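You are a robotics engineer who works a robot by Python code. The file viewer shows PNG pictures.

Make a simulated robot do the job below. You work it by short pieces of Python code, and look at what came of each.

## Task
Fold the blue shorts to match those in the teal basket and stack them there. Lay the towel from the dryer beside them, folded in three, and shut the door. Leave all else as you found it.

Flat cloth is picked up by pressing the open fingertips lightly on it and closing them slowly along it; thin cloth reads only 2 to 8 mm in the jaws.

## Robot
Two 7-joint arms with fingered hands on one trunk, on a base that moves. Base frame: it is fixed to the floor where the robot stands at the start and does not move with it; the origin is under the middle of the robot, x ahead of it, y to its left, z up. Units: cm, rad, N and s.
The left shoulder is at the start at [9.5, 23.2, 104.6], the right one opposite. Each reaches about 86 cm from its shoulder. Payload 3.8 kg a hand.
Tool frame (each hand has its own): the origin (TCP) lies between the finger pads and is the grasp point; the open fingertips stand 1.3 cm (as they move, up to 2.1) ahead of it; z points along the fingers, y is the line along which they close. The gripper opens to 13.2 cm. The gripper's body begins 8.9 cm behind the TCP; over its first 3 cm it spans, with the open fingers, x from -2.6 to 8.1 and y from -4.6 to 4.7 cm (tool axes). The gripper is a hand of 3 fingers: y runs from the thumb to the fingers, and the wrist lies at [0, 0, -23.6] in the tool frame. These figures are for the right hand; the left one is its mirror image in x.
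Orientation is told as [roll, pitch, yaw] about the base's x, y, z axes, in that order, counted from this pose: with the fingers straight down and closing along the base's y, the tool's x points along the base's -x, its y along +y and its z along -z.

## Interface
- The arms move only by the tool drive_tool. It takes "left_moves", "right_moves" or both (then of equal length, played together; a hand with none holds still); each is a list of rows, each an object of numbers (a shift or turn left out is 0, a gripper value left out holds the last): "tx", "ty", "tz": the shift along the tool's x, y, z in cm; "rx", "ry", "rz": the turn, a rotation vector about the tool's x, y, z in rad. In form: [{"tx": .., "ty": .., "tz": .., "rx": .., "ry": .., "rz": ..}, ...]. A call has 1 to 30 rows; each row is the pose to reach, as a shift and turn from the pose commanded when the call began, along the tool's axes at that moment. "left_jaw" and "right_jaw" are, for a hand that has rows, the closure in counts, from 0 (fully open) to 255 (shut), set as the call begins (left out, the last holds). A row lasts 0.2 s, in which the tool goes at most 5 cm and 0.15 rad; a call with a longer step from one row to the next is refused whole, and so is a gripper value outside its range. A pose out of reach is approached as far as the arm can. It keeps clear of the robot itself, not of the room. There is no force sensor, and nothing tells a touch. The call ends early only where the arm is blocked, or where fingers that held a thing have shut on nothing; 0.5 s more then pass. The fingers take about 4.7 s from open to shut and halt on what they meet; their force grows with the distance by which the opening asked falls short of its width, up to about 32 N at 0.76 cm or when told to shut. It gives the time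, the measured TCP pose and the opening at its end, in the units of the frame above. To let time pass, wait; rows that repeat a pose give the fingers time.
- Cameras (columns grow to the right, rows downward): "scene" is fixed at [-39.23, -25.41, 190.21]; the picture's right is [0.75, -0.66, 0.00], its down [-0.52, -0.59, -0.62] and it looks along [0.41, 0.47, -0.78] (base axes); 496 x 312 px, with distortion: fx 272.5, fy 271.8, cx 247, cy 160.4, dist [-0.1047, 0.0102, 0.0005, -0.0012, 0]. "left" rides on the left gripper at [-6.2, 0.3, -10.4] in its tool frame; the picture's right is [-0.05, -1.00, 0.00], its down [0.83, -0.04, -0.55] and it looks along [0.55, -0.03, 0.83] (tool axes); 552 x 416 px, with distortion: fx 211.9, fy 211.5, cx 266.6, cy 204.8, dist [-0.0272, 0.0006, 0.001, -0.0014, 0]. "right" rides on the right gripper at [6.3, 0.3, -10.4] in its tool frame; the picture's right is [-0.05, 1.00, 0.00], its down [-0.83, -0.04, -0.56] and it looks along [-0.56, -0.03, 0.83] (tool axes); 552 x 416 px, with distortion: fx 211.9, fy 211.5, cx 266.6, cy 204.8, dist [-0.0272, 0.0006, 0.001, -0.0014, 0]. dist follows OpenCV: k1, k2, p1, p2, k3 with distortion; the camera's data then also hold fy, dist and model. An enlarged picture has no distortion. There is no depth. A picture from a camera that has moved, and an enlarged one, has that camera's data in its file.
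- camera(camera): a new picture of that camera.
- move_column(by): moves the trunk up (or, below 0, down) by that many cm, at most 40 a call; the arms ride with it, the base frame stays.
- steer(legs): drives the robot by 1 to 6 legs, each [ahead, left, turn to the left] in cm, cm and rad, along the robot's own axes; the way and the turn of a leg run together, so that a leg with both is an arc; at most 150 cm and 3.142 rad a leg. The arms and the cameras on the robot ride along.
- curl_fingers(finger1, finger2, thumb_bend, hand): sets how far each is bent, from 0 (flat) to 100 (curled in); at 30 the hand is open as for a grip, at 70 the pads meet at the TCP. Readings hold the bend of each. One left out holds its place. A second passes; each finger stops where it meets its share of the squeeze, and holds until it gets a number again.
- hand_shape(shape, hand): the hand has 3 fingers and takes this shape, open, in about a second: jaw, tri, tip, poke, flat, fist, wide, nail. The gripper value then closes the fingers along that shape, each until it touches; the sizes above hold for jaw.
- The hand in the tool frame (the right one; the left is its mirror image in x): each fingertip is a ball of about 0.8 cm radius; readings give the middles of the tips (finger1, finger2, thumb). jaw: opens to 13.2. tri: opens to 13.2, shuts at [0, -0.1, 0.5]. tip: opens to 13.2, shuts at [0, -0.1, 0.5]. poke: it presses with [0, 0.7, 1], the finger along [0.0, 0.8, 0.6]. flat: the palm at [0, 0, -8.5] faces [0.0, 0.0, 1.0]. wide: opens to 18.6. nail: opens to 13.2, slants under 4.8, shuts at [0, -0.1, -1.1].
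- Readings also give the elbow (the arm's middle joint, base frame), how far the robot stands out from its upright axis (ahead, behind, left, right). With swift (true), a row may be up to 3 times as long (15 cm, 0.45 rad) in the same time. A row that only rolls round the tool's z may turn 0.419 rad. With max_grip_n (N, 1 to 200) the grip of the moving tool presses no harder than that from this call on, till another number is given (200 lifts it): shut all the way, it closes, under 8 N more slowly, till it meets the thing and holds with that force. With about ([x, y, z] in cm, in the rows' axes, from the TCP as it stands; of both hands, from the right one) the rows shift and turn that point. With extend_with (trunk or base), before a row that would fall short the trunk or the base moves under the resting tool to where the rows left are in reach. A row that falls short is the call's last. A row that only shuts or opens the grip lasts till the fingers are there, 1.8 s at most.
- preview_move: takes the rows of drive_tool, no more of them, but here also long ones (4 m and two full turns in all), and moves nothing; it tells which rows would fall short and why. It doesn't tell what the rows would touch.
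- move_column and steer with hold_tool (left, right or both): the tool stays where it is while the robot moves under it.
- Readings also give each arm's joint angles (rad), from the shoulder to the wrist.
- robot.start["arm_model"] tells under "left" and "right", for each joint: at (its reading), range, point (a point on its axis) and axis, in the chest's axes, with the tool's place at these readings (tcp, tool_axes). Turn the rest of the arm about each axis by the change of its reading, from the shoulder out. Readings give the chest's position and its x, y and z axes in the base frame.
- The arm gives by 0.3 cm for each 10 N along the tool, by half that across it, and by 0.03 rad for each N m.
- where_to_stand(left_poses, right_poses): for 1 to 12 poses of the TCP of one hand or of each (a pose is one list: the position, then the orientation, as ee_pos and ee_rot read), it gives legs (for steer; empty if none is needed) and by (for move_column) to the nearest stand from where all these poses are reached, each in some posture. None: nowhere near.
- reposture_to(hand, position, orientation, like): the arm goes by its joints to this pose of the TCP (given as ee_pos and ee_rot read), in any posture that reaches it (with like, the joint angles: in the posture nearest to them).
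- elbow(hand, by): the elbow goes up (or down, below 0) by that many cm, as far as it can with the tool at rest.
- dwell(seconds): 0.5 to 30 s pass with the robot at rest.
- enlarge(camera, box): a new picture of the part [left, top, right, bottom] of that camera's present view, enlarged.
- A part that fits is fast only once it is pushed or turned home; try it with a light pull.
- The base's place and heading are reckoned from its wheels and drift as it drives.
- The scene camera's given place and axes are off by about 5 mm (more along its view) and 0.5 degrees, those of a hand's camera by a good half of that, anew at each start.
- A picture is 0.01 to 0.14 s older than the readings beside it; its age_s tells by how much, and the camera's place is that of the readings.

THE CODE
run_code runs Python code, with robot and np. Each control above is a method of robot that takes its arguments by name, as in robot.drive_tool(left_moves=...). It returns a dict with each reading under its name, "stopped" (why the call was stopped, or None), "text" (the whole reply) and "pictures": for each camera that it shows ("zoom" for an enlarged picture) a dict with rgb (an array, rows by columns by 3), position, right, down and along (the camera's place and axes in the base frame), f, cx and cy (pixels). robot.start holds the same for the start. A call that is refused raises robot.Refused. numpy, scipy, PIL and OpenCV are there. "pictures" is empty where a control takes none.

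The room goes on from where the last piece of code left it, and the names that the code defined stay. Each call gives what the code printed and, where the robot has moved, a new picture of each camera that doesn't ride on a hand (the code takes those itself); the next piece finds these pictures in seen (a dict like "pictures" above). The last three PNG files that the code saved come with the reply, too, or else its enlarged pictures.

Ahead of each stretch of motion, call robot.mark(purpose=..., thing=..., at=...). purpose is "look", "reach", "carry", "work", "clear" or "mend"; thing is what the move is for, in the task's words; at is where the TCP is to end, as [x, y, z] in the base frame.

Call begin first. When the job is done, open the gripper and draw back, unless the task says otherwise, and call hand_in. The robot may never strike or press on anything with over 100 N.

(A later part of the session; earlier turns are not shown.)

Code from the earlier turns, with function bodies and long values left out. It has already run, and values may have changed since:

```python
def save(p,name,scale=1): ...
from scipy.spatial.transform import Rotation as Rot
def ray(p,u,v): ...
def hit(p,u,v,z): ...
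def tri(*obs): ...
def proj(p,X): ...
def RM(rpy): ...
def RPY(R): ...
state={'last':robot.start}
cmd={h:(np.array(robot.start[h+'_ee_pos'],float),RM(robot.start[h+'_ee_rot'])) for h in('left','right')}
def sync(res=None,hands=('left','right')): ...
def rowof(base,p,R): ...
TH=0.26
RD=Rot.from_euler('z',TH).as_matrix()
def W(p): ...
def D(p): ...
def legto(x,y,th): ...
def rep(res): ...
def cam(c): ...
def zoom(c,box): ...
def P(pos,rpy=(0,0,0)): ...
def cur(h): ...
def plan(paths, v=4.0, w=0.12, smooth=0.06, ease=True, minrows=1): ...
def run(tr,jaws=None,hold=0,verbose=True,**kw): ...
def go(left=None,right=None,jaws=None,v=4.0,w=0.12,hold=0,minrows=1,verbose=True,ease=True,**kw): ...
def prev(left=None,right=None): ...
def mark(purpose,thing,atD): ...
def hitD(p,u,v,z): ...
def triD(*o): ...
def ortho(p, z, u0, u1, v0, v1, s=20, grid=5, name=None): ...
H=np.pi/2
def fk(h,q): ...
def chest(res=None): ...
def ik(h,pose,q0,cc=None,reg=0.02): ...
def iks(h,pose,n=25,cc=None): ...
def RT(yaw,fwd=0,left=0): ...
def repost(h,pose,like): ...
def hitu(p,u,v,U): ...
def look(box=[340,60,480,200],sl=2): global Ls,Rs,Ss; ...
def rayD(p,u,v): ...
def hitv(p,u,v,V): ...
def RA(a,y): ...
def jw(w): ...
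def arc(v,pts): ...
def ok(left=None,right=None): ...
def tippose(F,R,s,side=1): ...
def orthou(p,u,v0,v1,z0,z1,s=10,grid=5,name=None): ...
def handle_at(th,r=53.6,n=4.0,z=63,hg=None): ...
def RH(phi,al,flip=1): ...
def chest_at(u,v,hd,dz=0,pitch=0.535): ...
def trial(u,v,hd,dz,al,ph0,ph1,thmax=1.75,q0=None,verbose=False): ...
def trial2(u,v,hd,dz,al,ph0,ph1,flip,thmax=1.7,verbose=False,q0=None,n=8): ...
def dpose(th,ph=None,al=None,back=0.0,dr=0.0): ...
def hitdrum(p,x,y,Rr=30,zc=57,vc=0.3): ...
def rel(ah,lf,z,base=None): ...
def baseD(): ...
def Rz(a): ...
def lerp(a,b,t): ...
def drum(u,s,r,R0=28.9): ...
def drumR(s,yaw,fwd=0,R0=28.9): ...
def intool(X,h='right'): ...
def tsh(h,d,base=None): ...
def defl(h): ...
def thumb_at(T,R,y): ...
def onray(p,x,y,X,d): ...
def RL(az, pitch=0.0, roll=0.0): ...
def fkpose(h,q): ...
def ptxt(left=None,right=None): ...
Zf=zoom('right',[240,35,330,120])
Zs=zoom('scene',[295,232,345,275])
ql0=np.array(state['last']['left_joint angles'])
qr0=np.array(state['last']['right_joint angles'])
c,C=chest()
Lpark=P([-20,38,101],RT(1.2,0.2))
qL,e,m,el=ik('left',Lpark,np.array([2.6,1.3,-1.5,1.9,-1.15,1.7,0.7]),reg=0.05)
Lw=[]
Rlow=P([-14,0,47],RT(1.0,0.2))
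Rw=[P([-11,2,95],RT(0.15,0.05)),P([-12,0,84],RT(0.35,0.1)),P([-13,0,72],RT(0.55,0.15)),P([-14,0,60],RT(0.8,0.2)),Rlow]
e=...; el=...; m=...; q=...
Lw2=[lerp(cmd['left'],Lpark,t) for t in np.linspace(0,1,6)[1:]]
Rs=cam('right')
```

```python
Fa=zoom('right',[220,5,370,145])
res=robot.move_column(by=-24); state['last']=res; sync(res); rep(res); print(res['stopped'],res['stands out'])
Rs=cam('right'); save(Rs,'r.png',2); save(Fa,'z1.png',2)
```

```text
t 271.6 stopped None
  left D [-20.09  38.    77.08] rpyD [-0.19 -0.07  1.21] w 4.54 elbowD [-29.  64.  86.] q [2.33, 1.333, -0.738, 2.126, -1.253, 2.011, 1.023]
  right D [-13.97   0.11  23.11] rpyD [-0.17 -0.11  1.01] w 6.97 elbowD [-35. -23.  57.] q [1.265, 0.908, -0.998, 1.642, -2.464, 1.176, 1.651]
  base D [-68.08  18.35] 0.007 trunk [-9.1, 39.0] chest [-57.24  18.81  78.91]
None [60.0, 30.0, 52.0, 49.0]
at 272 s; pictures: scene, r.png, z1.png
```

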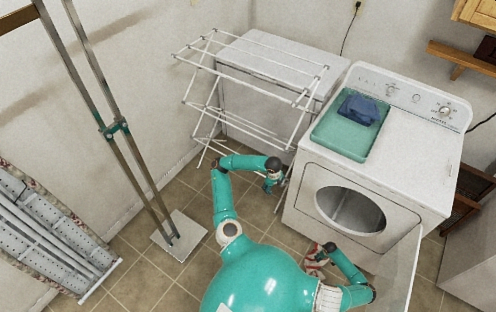

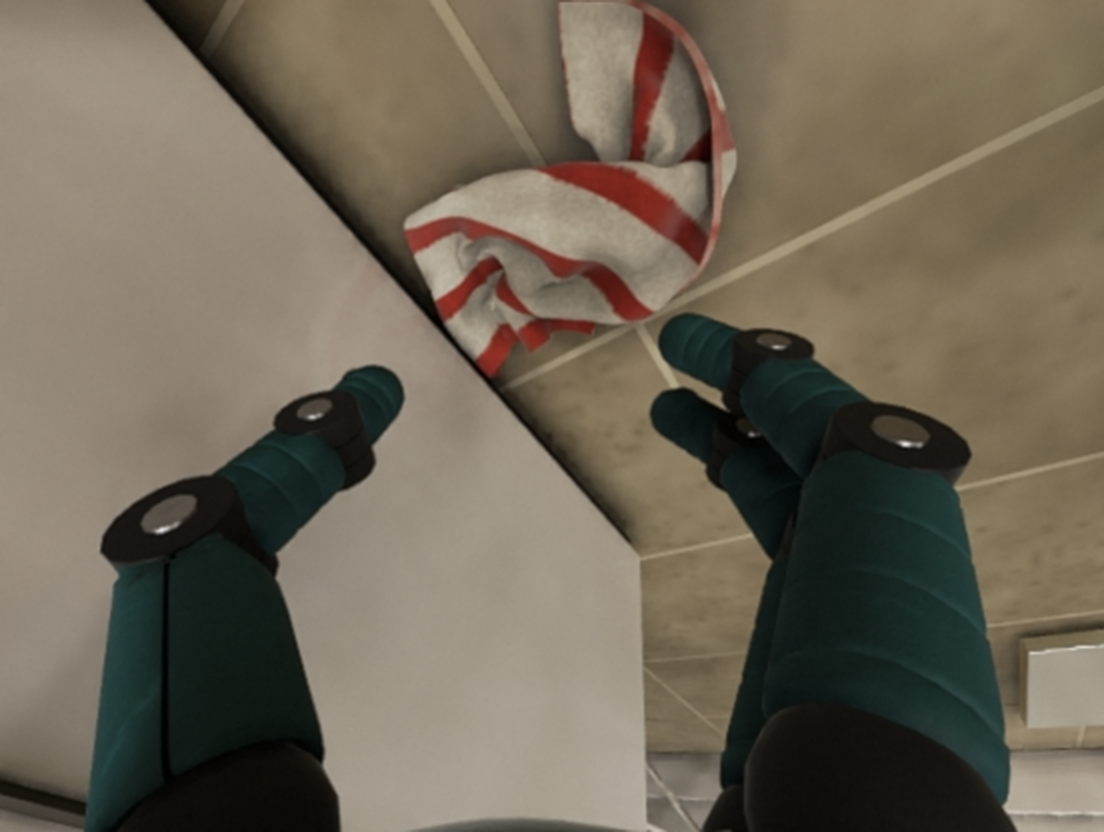

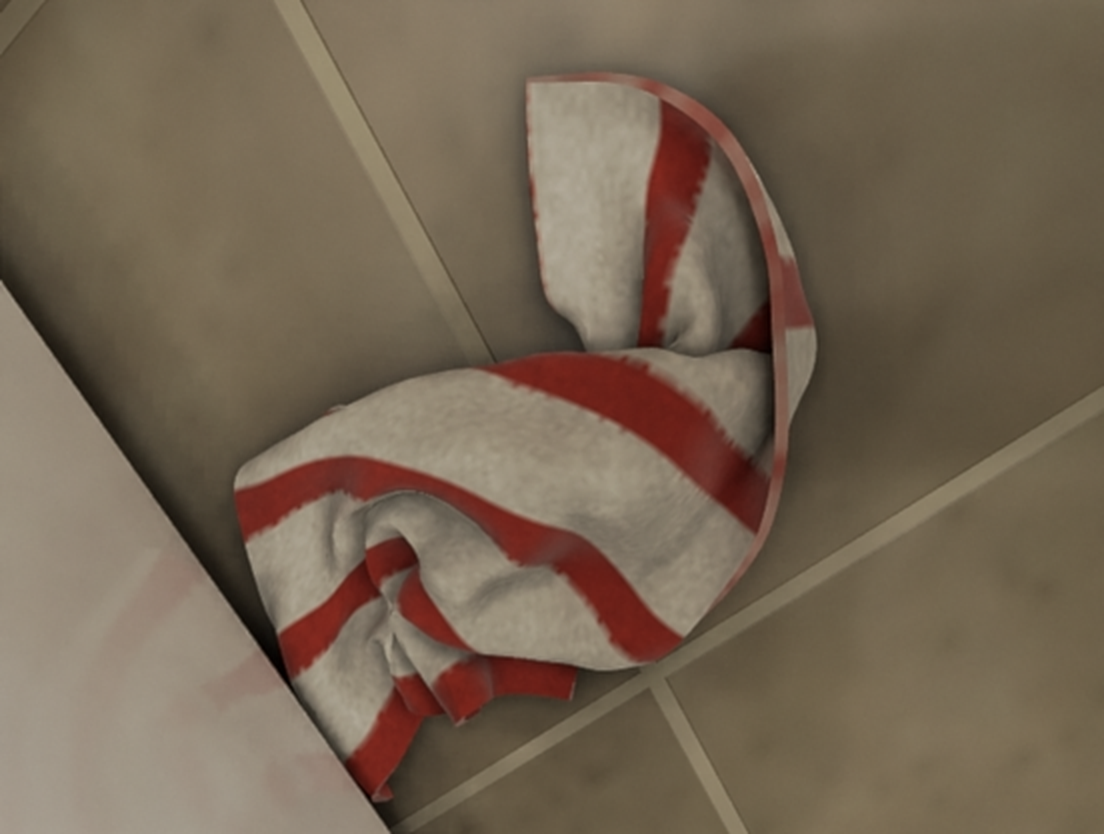

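```python
Fb=zoom('right',[250,0,390,105]); save(Fb,'z1.png',2)
Rb2=Rs
for k,a,b in [('corner',(529,80),(560,3)),('edge s6a',(661,97),(642,13)),('edge s6b',(712,143),(675,38)),('kink',(548,300),(575,132)),('s4 edge',(758,535),(700,265)),('s3 edge',(683,636),(652,312)),('red c',(574,700),(594,333)),('tile',(651,673),(636,322)),('s5 out',(810,326),(734,150))]:
    X,e=triD((Fa,a[0]/2,a[1]/2),(Rb2,b[0]/2,b[1]/2)); print(k,X.round(1),e)
print(hitD(Rb2,318,161,0).round(1), hitD(Zf,754/2,416/2,0).round(1))
```

```text
corner [-18.1  -8.8   3.1] [0.14, 0.14]
edge s6a [-21.   -5.8  10.8] [0.04, 0.04]
edge s6b [-21.9  -4.1   7.6] [0.19, 0.19]
kink [-14.9  -3.2  -3.1] [0.04, 0.04]
s4 edge [-18.4   7.8   3.2] [0.17, 0.17]
s3 edge [-14.1   9.9   2.1] [0.03, 0.03]
red c [-8.4 10.4 -0.5] [0.05, 0.05]
tile [-12.   11.2  -0.5] [0.12, 0.12]
s5 out [-22.8   2.7   2.4] [0.19, 0.19]
[-12.2  11.    0. ] [-12.5  12.1   0. ]
at 272 s; pictures: z1.png
```

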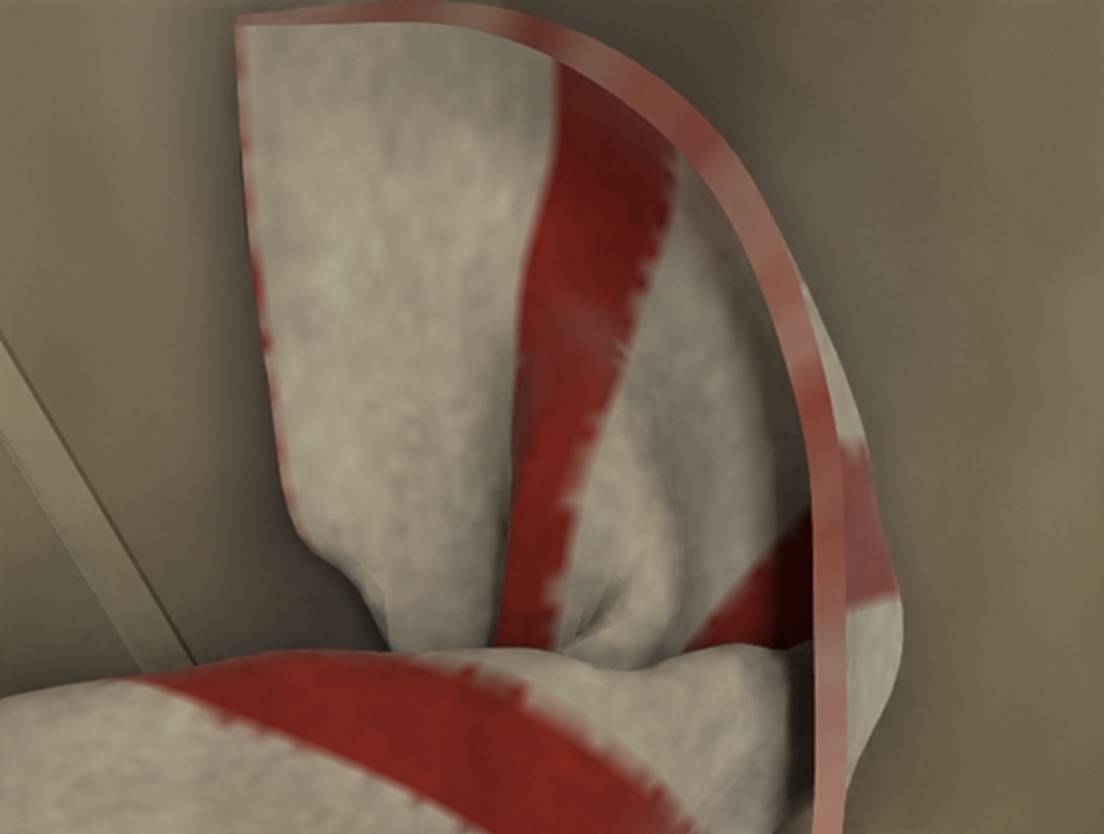

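```python
YG=2.42
hov=P([-19.7,-5.8,11.5],RT(YG,0.08,0))
seq=[P([-16,-1.5,15.5],RT(1.7,0.15)),hov]
q=np.array(state['last']['right_joint angles'])
for p in seq:
    q,e,m,el=ik('right',p,q,reg=0.08); print(D(p[0]).round(1),q.round(2),round(e,2),round(m,2),el.round(0))
if ok(right=seq): go(right=seq,v=3,w=0.14)
Rs=cam('right'); save(Rs,'r.png',2)
```

```text
[-16.   -1.5  15.5] [ 1.49  0.89 -1.53  1.41 -2.33  0.82  1.13] 0.01 0.54 [-31. -20.  59.]
[-19.7  -5.8  11.5] [ 1.39  0.91 -1.5   1.32 -2.26  0.73  0.28] 0.01 0.6 [-33. -22.  58.]
t 274.4 stopped None
  left D [-20.06  38.01  77.  ] rpyD [-0.18 -0.07  1.21] w 4.54 elbowD [-29.  64.  86.] q [2.327, 1.333, -0.74, 2.126, -1.255, 2.009, 1.021]
  right D [-19.75  -5.88  11.46] rpyD [-0.05  0.06  2.42] w 6.97 elbowD [-34. -22.  57.] q [1.36, 0.906, -1.456, 1.318, -2.276, 0.747, 0.255]
  base D [-68.08  18.35] 0.007 trunk [-9.1, 39.0] chest [-57.25  18.81  78.94]
at 274 s; pictures: scene, r.png
```

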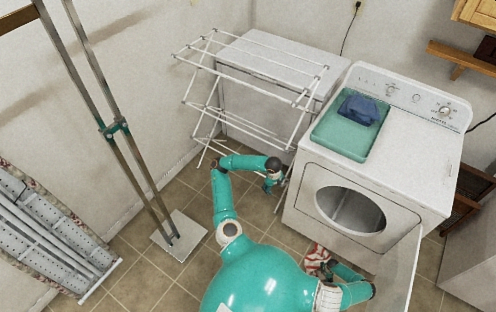

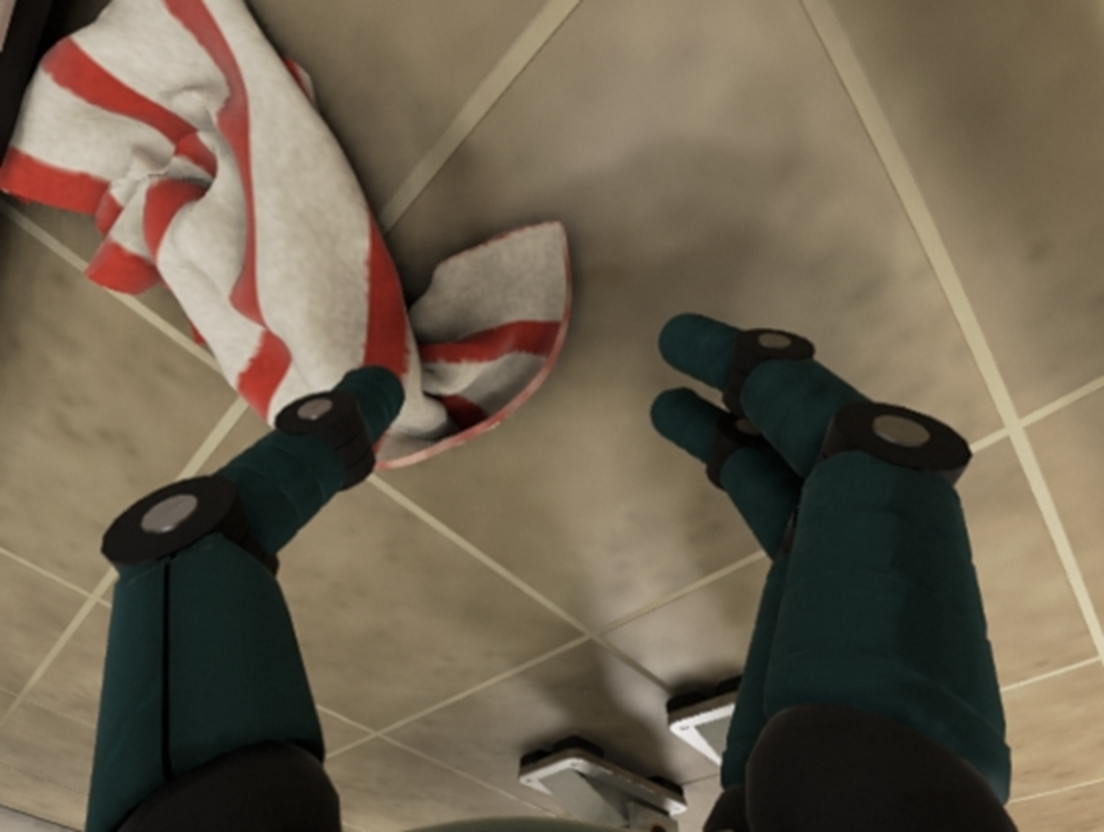

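```python
Rc2=Rs
for k,a,b,c_ in [('corner',(529,80),(238,20),(561,223)),('edge s6a',(661,92),(557,45),(567,321)),('edge s6b',(716,138),(690,140),(551,357)),('kink',(548,300),(303,540),(436,267)),('s5 edge',(778,303),(825,500),(490,420))]:
    X,e=triD((Fb,b[0]/2,b[1]/2),(Rc2,c_[0]/2,c_[1]/2)); X2,e2=triD((Fa,a[0]/2,a[1]/2),(Rc2,c_[0]/2,c_[1]/2)); print(k,X.round(1),e,X2.round(1),e2,'tool',intool(X).round(1))
print(triD((Rb2,318,161),(Rc2,247/2,398/2)))
```

```text
corner [-18.1  -9.    2.3] [0.19, 0.19] [-18.   -8.8   1.9] [0.0, 0.0] tool [2.7 1.7 9.3]
edge s6a [-21.5  -6.1   2.2] [0.13, 0.13] [-21.4  -6.    2.2] [0.07, 0.07] tool [-1.7  1.9  9.1]
edge s6b [-22.6  -4.2   1.8] [0.17, 0.17] [-22.4  -3.9   1.6] [0.13, 0.13] tool [-3.8  1.1  9.4]
kink [-15.5  -3.3   1.9] [0.2, 0.2] [-15.3  -3.3   2.1] [0.04, 0.04] tool [ 0.9 -4.2  9.8]
s5 edge [-22.6   0.7   2.7] [0.03, 0.03] [-22.4   1.3   2.1] [0.48, 0.48] tool [-7.  -2.6  8.5]
(array([-12.61,   9.76,   2.66]), [0.19, 0.19])
at 274 s; pictures: none, as the robot has not moved
```

```python
for z in (-1,0,1):
    print(z,[hitD(Rc2,x/2,y/2,z)[:2].round(1).tolist() for x,y in [(1013,427),(593,636),(565,0),(388,212),(30,225),(103,590),(820,0),(378,735)]])
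    print('   prev',[hitD(Rb2,x/2,y/2,z)[:2].round(1).tolist() for x,y in [(636,322),(440,0),(540,160),(1100,95),(510,385)]])
Zc=zoom('right',[170,90,330,250]); save(Zc,'z1.png',2)
```

```text
-1 [[-46.5, -21.6], [-46.5, 13.0], [-11.9, -14.6], [-11.7, -2.6], [2.5, 12.7], [-11.6, 45.5], [-19.1, -22.1], [-46.2, 47.7]]
   prev [[-12.0, 11.5], [-12.3, -13.8], [-12.2, -3.3], [-41.5, 11.8], [2.2, 11.5]]
0 [[-45.2, -21.1], [-45.2, 12.0], [-12.1, -14.4], [-11.9, -2.9], [1.7, 11.7], [-11.8, 43.1], [-19.0, -21.6], [-44.9, 45.3]]
   prev [[-12.2, 11.0], [-12.5, -13.6], [-12.5, -3.4], [-40.8, 11.3], [1.5, 11.0]]
1 [[-43.9, -20.6], [-43.9, 11.0], [-12.3, -14.2], [-12.0, -3.2], [0.9, 10.7], [-12.0, 40.7], [-18.9, -21.1], [-43.6, 42.8]]
   prev [[-12.4, 10.5], [-12.7, -13.3], [-12.7, -3.4], [-40.2, 10.8], [0.9, 10.5]]
at 274 s; pictures: z1.png
```

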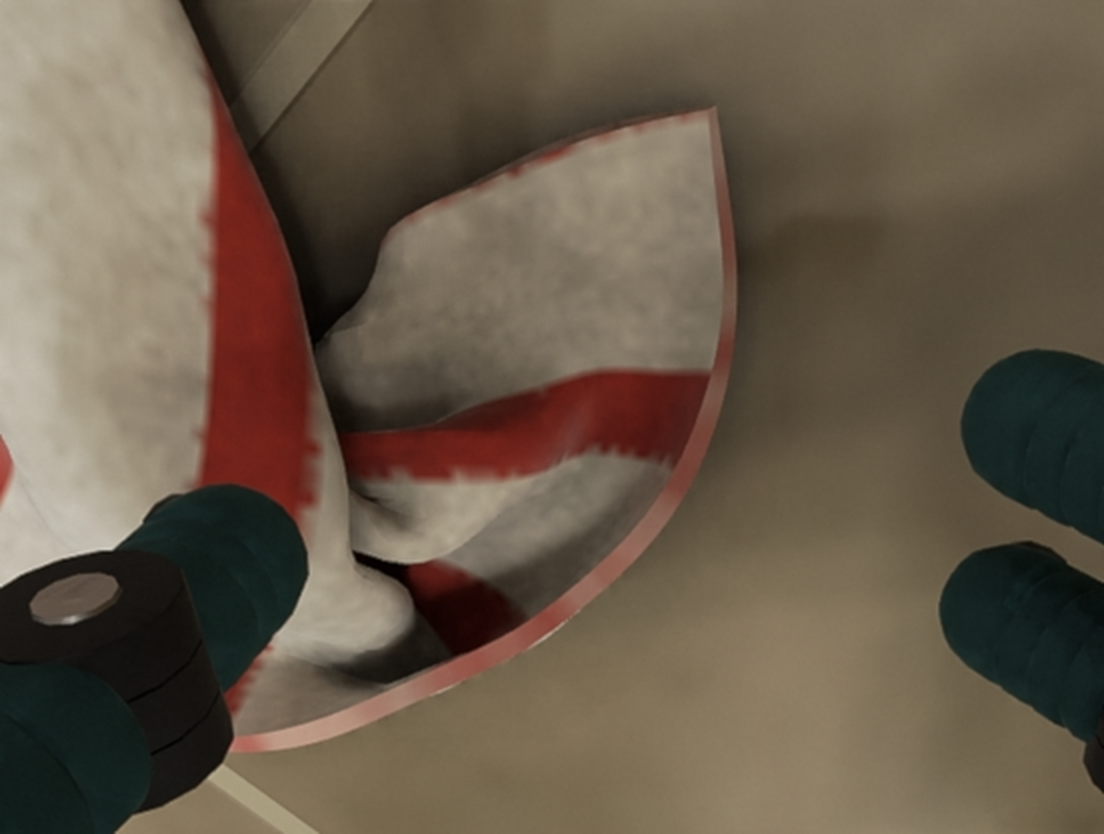

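```python
p0,R0=cur('right')
Rg=RT(YG)@Rot.from_rotvec([0.06,0,0]).as_matrix()
edge=np.array([-18.05,-8.9,0])+3.3*np.array([-0.755,0.655,0])+np.array([0,0,2.0])
yh=RT(YG)[:,1]; G=edge+(1.4-3.2)*yh; print(G)
go(right=P([G[0],G[1],10.8],Rg),jaws={'right':jw(4.8)},minrows=4,verbose=False)
res=robot.move_column(by=-6); state['last']=res; sync(res); rep(res)
go(right=P([G[0],G[1],2.1],Rg),v=0.8); print(defl('right'),state['last']['right_fingertips'])
Rs=cam('right'); save(Rs,'r.png',2)
```

```text
[-19.35  -5.39   2.  ]
t 276.9 stopped None
  left D [-19.99  38.    71.02] rpyD [-0.19 -0.07  1.21] w 4.54 elbowD [-28.  64.  80.] q [2.382, 1.354, -0.73, 2.178, -1.213, 2.011, 1.072]
  right D [-19.37  -5.47   4.76] rpyD [-0.06  0.    2.42] w 4.79 elbowD [-37. -22.  48.] q [1.192, 0.86, -1.093, 1.293, -2.3, 0.864, 0.007]
  base D [-68.08  18.35] 0.007 trunk [-3.1, 45.0] chest [-55.52  18.82  73.05]
t 278.1 stopped None
  left D [-19.97  37.99  71.01] rpyD [-0.18 -0.07  1.21] w 4.54 elbowD [-28.  64.  80.] q [2.382, 1.354, -0.731, 2.176, -1.213, 2.012, 1.072]
  right D [-19.37  -5.3    2.07] rpyD [-0.06 -0.    2.42] w 4.79 elbowD [-37. -20.  47.] q [1.197, 0.787, -1.105, 1.152, -2.286, 0.799, -0.052]
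  base D [-68.08  18.35] 0.007 trunk [-3.1, 45.0] chest [-55.51  18.81  73.05]
[-0.07 -0.05  0.03] [[1.23, 3.21, 0.45], [-1.23, 3.13, 0.45], [0.03, -3.32, 0.39]]
at 278 s; pictures: scene, r.png
```

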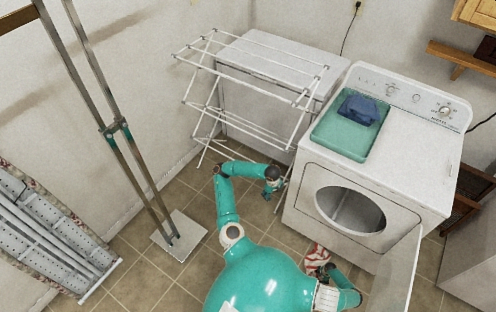

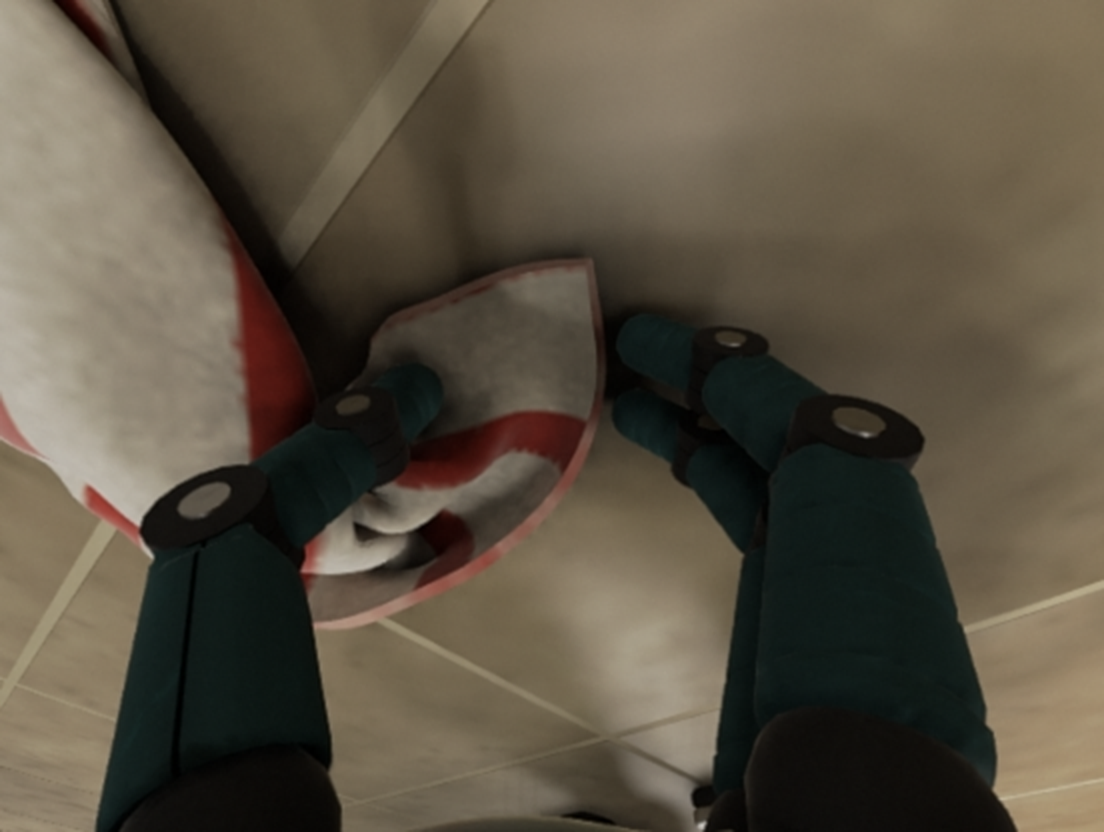

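```python
go(right=P([G[0],G[1],1.5],Rg),v=0.5,verbose=False); print(defl('right'),state['last']['right_fingertips'],D(state['last']['right_ee_pos']))
Rs=cam('right'); save(Rs,'r.png',2)
```

```text
right off cmd by [-0.04  0.06  0.25]
[-0.07 -0.04 -0.25] [[1.23, 3.21, 0.45], [-1.23, 3.13, 0.45], [0.03, -3.32, 0.39]] [-19.39  -5.32   1.75]
at 279 s; pictures: scene, r.png
```

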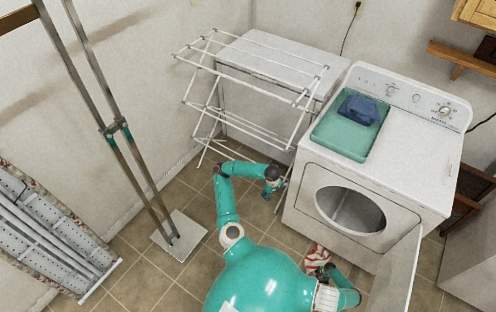

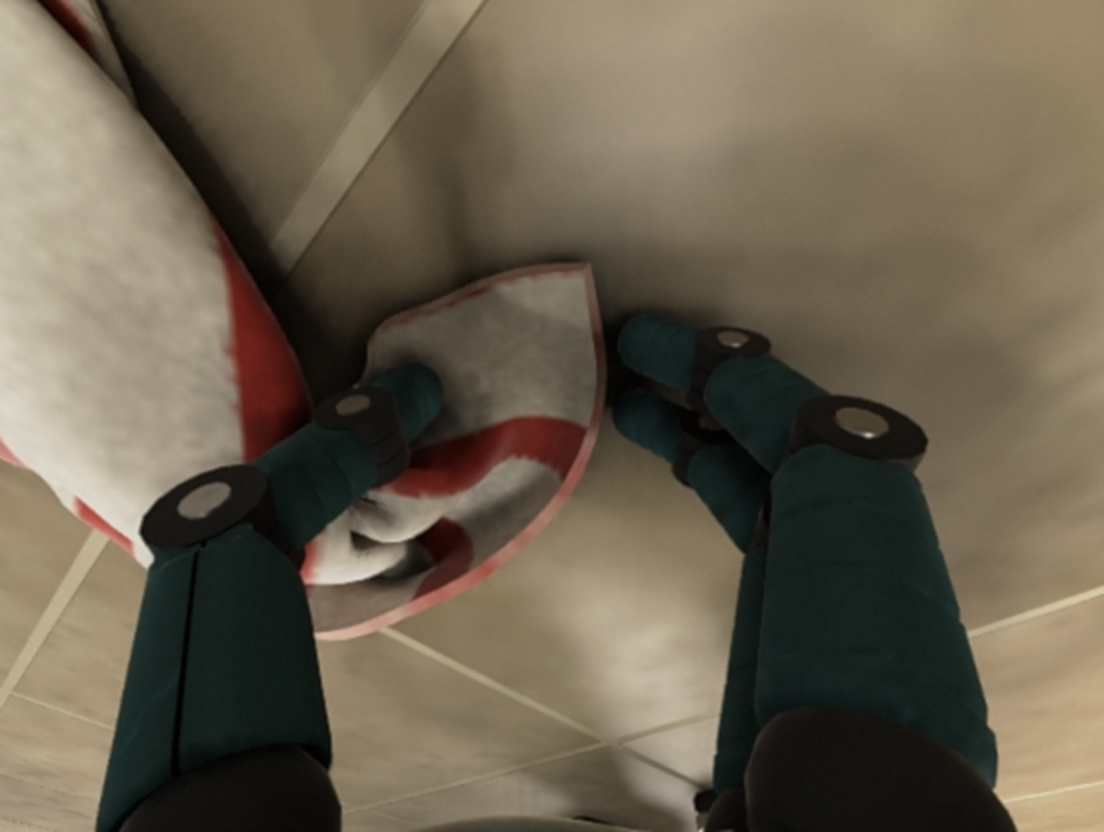

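```python
p,R=cmd['right']; T=p+R@np.array([0,-3.25,0.42])
ys=[3.0,2.7,2.4,2.1,1.8,1.5,1.25,1.0,0.9,0.9,0.9,0.9]
run({'right':[thumb_at(T,R,y) for y in ys]},jaws={'right':255})
print(defl('right'),state['last']['right_fingertips'])
Zc=zoom('right',[190,110,350,270]); save(Zc,'z1.png',2)
```

```text
t 281.8 stopped None
  left D [-19.99  38.01  71.02] rpyD [-0.18 -0.07  1.21] w 4.54 elbowD [-28.  64.  80.] q [2.382, 1.354, -0.731, 2.176, -1.213, 2.012, 1.072]
  right D [-17.84  -3.61   1.75] rpyD [-0.06  0.    2.42] w 0.97 elbowD [-36. -18.  46.] q [1.241, 0.726, -1.107, 1.066, -2.265, 0.81, -0.084]
  base D [-68.07  18.35] 0.007 trunk [-3.1, 45.0] chest [-55.54  18.82  73.06]
[-0.04  0.   -0.11] [[1.29, 2.33, 0.29], [-1.18, 1.67, 0.63], [0.06, 0.09, 0.12]]
at 282 s; pictures: scene, z1.png
```

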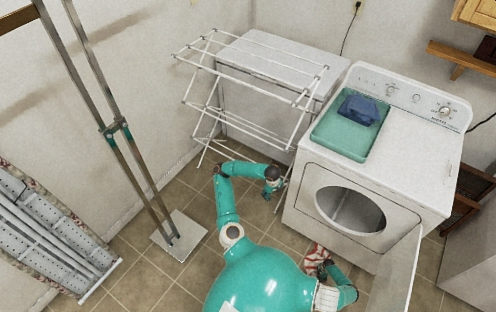

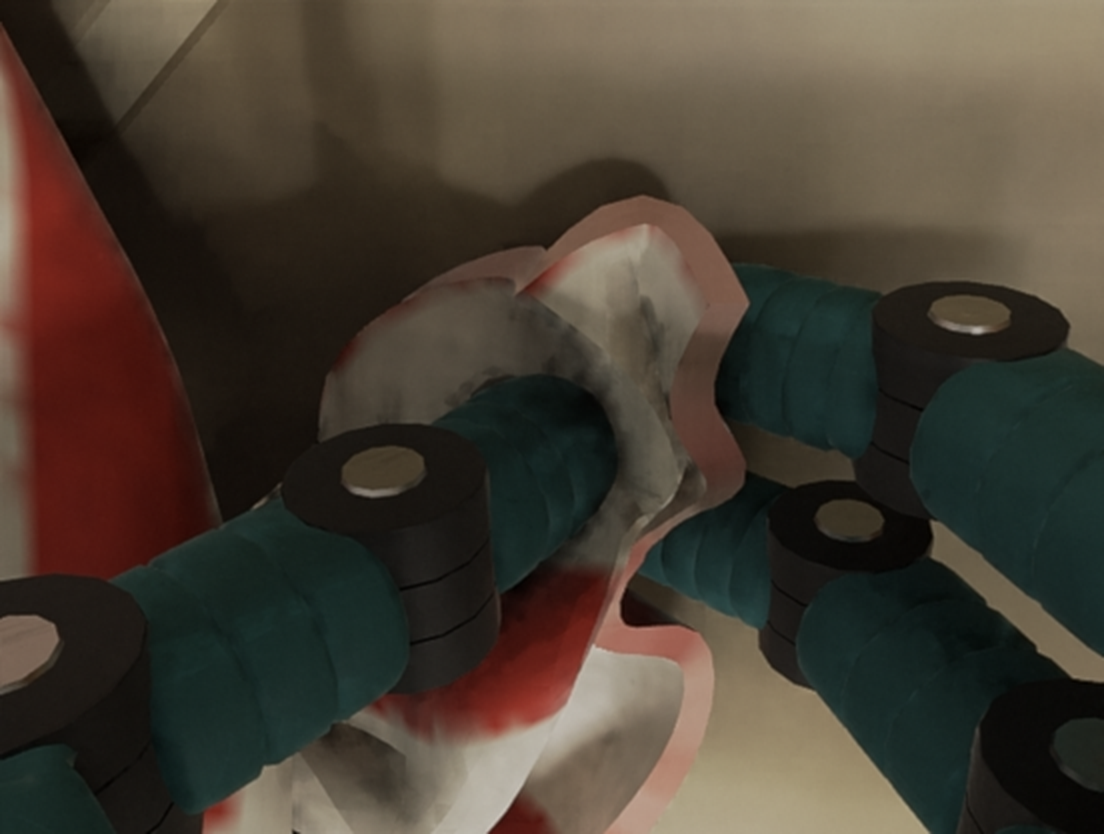

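```python
mark('carry','towel',[40,-12,100])
res=robot.move_column(by=30); state['last']=res; sync(res); rep(res); print(res['stopped'],res['right_fingertips'])
Zc=zoom('right',[190,110,350,270]); save(Zc,'z1.png',1.5)
Rs=cam('right'); save(Rs,'r.png',1.5)
```

```text
t 286.0 stopped None
  left D [-20.01  37.94 100.92] rpyD [-0.19 -0.07  1.21] w 4.54 elbowD [-34.  62. 109.] q [1.988, 1.203, -0.71, 1.946, -1.419, 2.002, 0.853]
  right D [-17.92  -3.54  31.54] rpyD [-0.06  0.    2.42] w 0.56 elbowD [-38.  -8.  77.] q [1.178, 0.38, -1.171, 0.408, -1.876, 0.709, -0.56]
  base D [-68.08  18.35] 0.007 trunk [-33.1, 15.0] chest [-63.21  18.78 103.11]
None [[1.29, 2.33, 0.29], [-1.16, 1.71, 0.63], [-0.07, 0.21, 0.14]]
at 287 s; pictures: scene, z1.png, r.png
```

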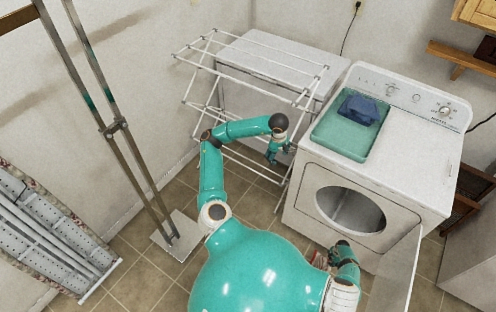

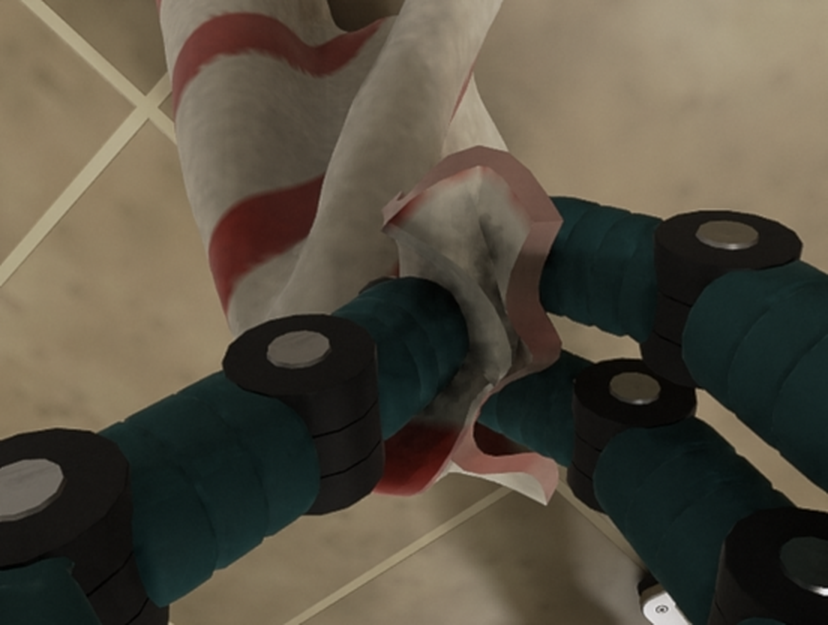

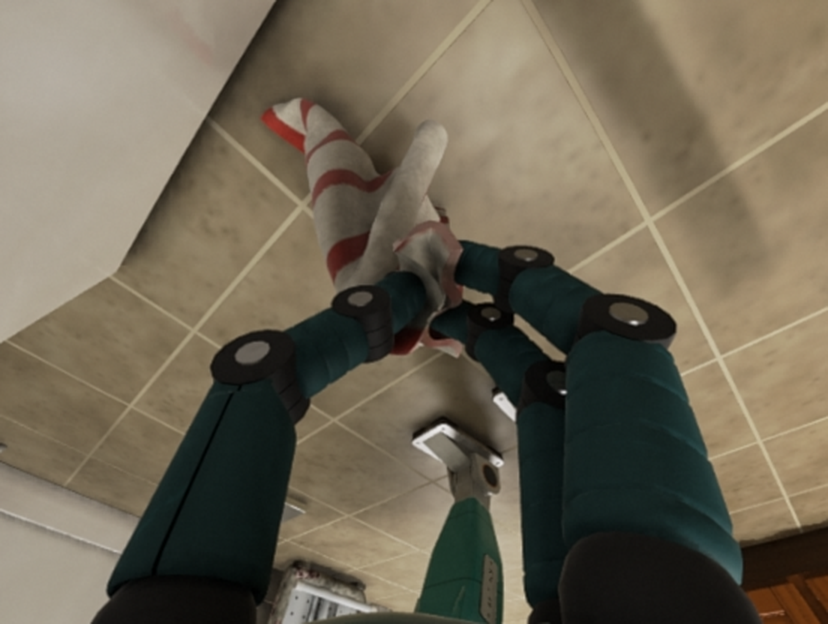

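```python
seq=[P([-16,3,50],RT(YG,0.05)),P([-15,4,75],RT(YG,0.1)),P([-14,2,105],RT(YG,0.25))]
if ok(right=seq): go(right=seq,v=4)
print(state['last']['right_fingertips'])
Rs=cam('right'); save(Rs,'r.png',2)
x,y=proj(cam('scene'),np.array([W([-14,2,85])]))[0]; Zs=zoom('scene',[x-42,y-35,x+42,y+35]); save(Zs,'z2.png',2)
Ls=cam('left'); save(Ls,'l.png',2)
```

```text
t 291.2 stopped None
  left D [-20.02  37.97 100.98] rpyD [-0.18 -0.07  1.21] w 4.54 elbowD [-33.  62. 109.] q [1.984, 1.189, -0.698, 1.939, -1.422, 2.021, 0.855]
  right D [-13.93   1.74 105.1 ] rpyD [-0.17  0.18  2.41] w 0.5 elbowD [-34. -22. 116.] q [2.358, 1.201, -1.157, 1.681, -1.379, 1.815, 0.206]
  base D [-68.08  18.35] 0.007 trunk [-33.1, 15.0] chest [-63.21  18.78 103.11]
   right off cmd by [ 0.07 -0.26  0.1 ]
[[1.29, 2.33, 0.29], [-1.16, 1.71, 0.63], [-0.03, 0.19, 0.15]]
at 293 s; pictures: scene, r.png, z2.png, l.png
```

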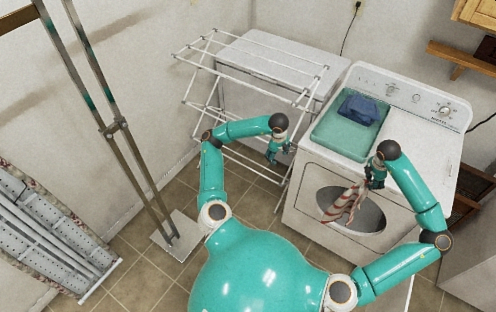

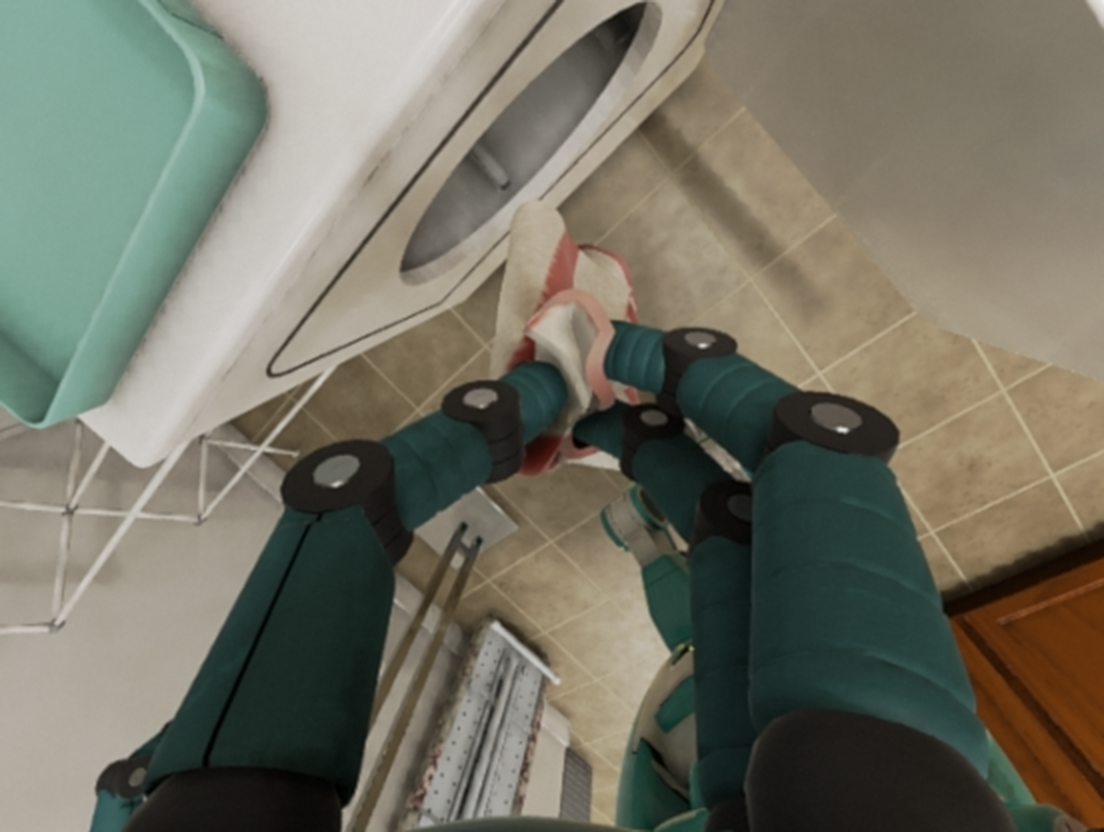

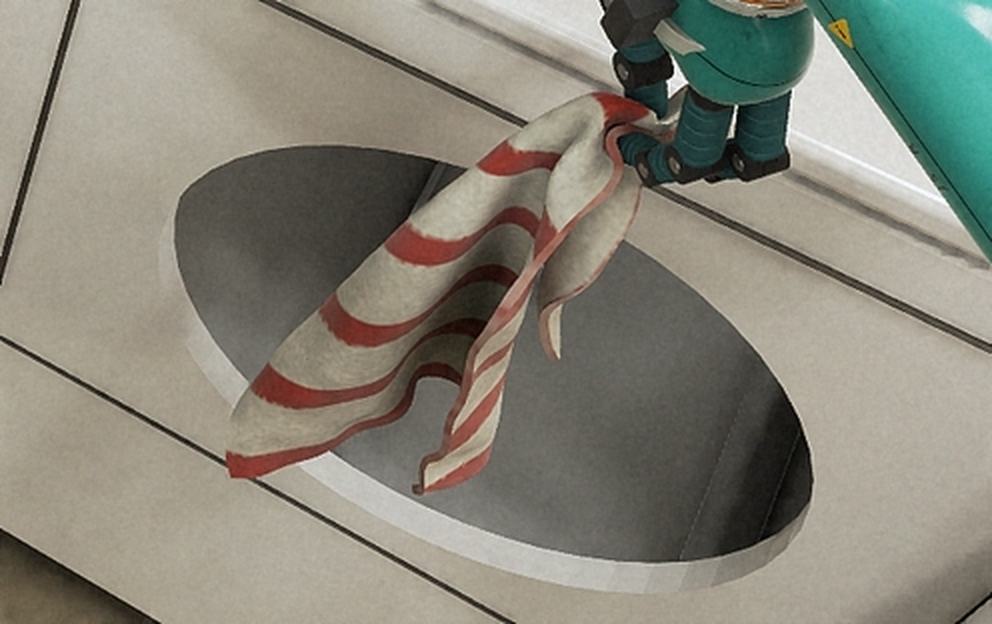

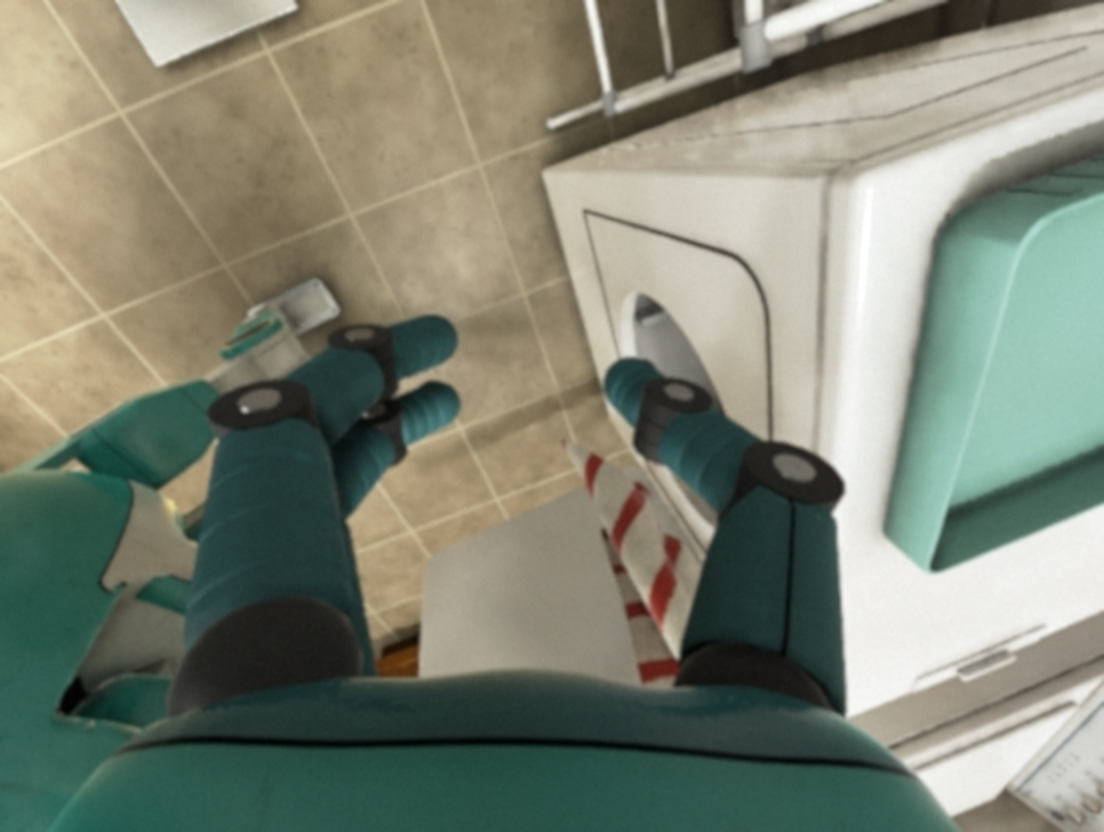

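```python
B=baseD(); B2=(-32,3,-0.05)
def carry(pD,Bfrom,Bto):
    d=Rz(-Bfrom[2])@np.array([pD[0]-Bfrom[0],pD[1]-Bfrom[1],0]); return np.array(rel(d[0],d[1],pD[2],Bto))
Lp2=P(rel(43,6,107,B),RT(H-0.1,0.2))
qL,e,m,el=ik('left',Lp2,np.array([2.7,1.1,-1.7,2.0,-1.15,1.7,1.4]),reg=0.02); print(qL.round(2),e,m,el,carry(el,B,B2))
res=repost('left',Lp2,qL)
for h in ('left','right'):
    print(h,carry(D(res[h+'_ee_pos']),B,B2).round(1),carry(D(res[h+'_elbow']),B,B2).round(1))
print(res['right_fingertips'])
```

```text
[ 2.63  1.01 -1.28  1.84 -1.12  1.75  1.36] 0.0004339554649997267 0.25518059040337904 [-34.3   53.21 122.5 ] [  3.71  35.88 122.5 ]
t 298.9 stopped None
  left D [-25.17  24.62 106.96] rpyD [-0.2  -0.02  1.48] w 4.54 elbowD [-34.  53. 122.] q [2.597, 1.0, -1.244, 1.84, -1.136, 1.772, 1.372]
  right D [-13.93   1.76 105.05] rpyD [-0.17  0.18  2.41] w 0.49 elbowD [-34. -22. 116.] q [2.354, 1.201, -1.157, 1.684, -1.382, 1.813, 0.208]
  base D [-68.08  18.35] 0.007 trunk [-33.1, 15.0] chest [-63.19  18.8  103.18]
left [ 11.2   6.8 107. ] [  4.1  35.7 122. ]
right [ 21.1 -16.6 105. ] [ -0.2 -39.1 116.3]
[[1.29, 2.33, 0.29], [-1.16, 1.71, 0.63], [-0.03, 0.19, 0.15]]
at 299 s; pictures: scene
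```

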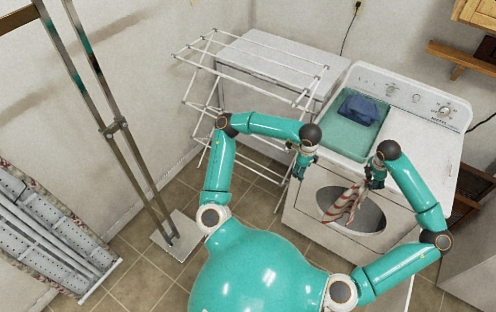

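```python
b=W([-59,4.2,0]); l1=legto(b[0],b[1],TH-0.05); print(l1)
mark('carry','towel',[45,-14,97])
res=robot.steer(legs=[l1,[27,0,0]]); state['last']=res; sync(res); rep(res); print(res['stopped'],res['right_fingertips'])
look([330,110,470,240])
```

```text
[9.3843808998157, -13.95241099523235, -0.056999999999999995]
t 302.6 stopped None
  left D [ 11.81   6.84 106.91] rpyD [-0.19 -0.02  1.42] w 4.54 elbowD [  4.  36. 122.] q [2.597, 1.0, -1.243, 1.838, -1.136, 1.773, 1.368]
  right D [ 21.68 -16.65 104.94] rpyD [-0.17  0.18  2.35] w 0.47 elbowD [  0. -39. 116.] q [2.354, 1.199, -1.157, 1.684, -1.381, 1.813, 0.208]
  base D [-31.68   3.65] -0.052 trunk [-33.2, 14.9] chest [-26.52   3.17 103.17]
None [[1.29, 2.33, 0.29], [-1.16, 1.64, 0.81], [-0.05, 0.22, 0.13]]
at 304 s; pictures: scene, l.png, r.png, s.png
```

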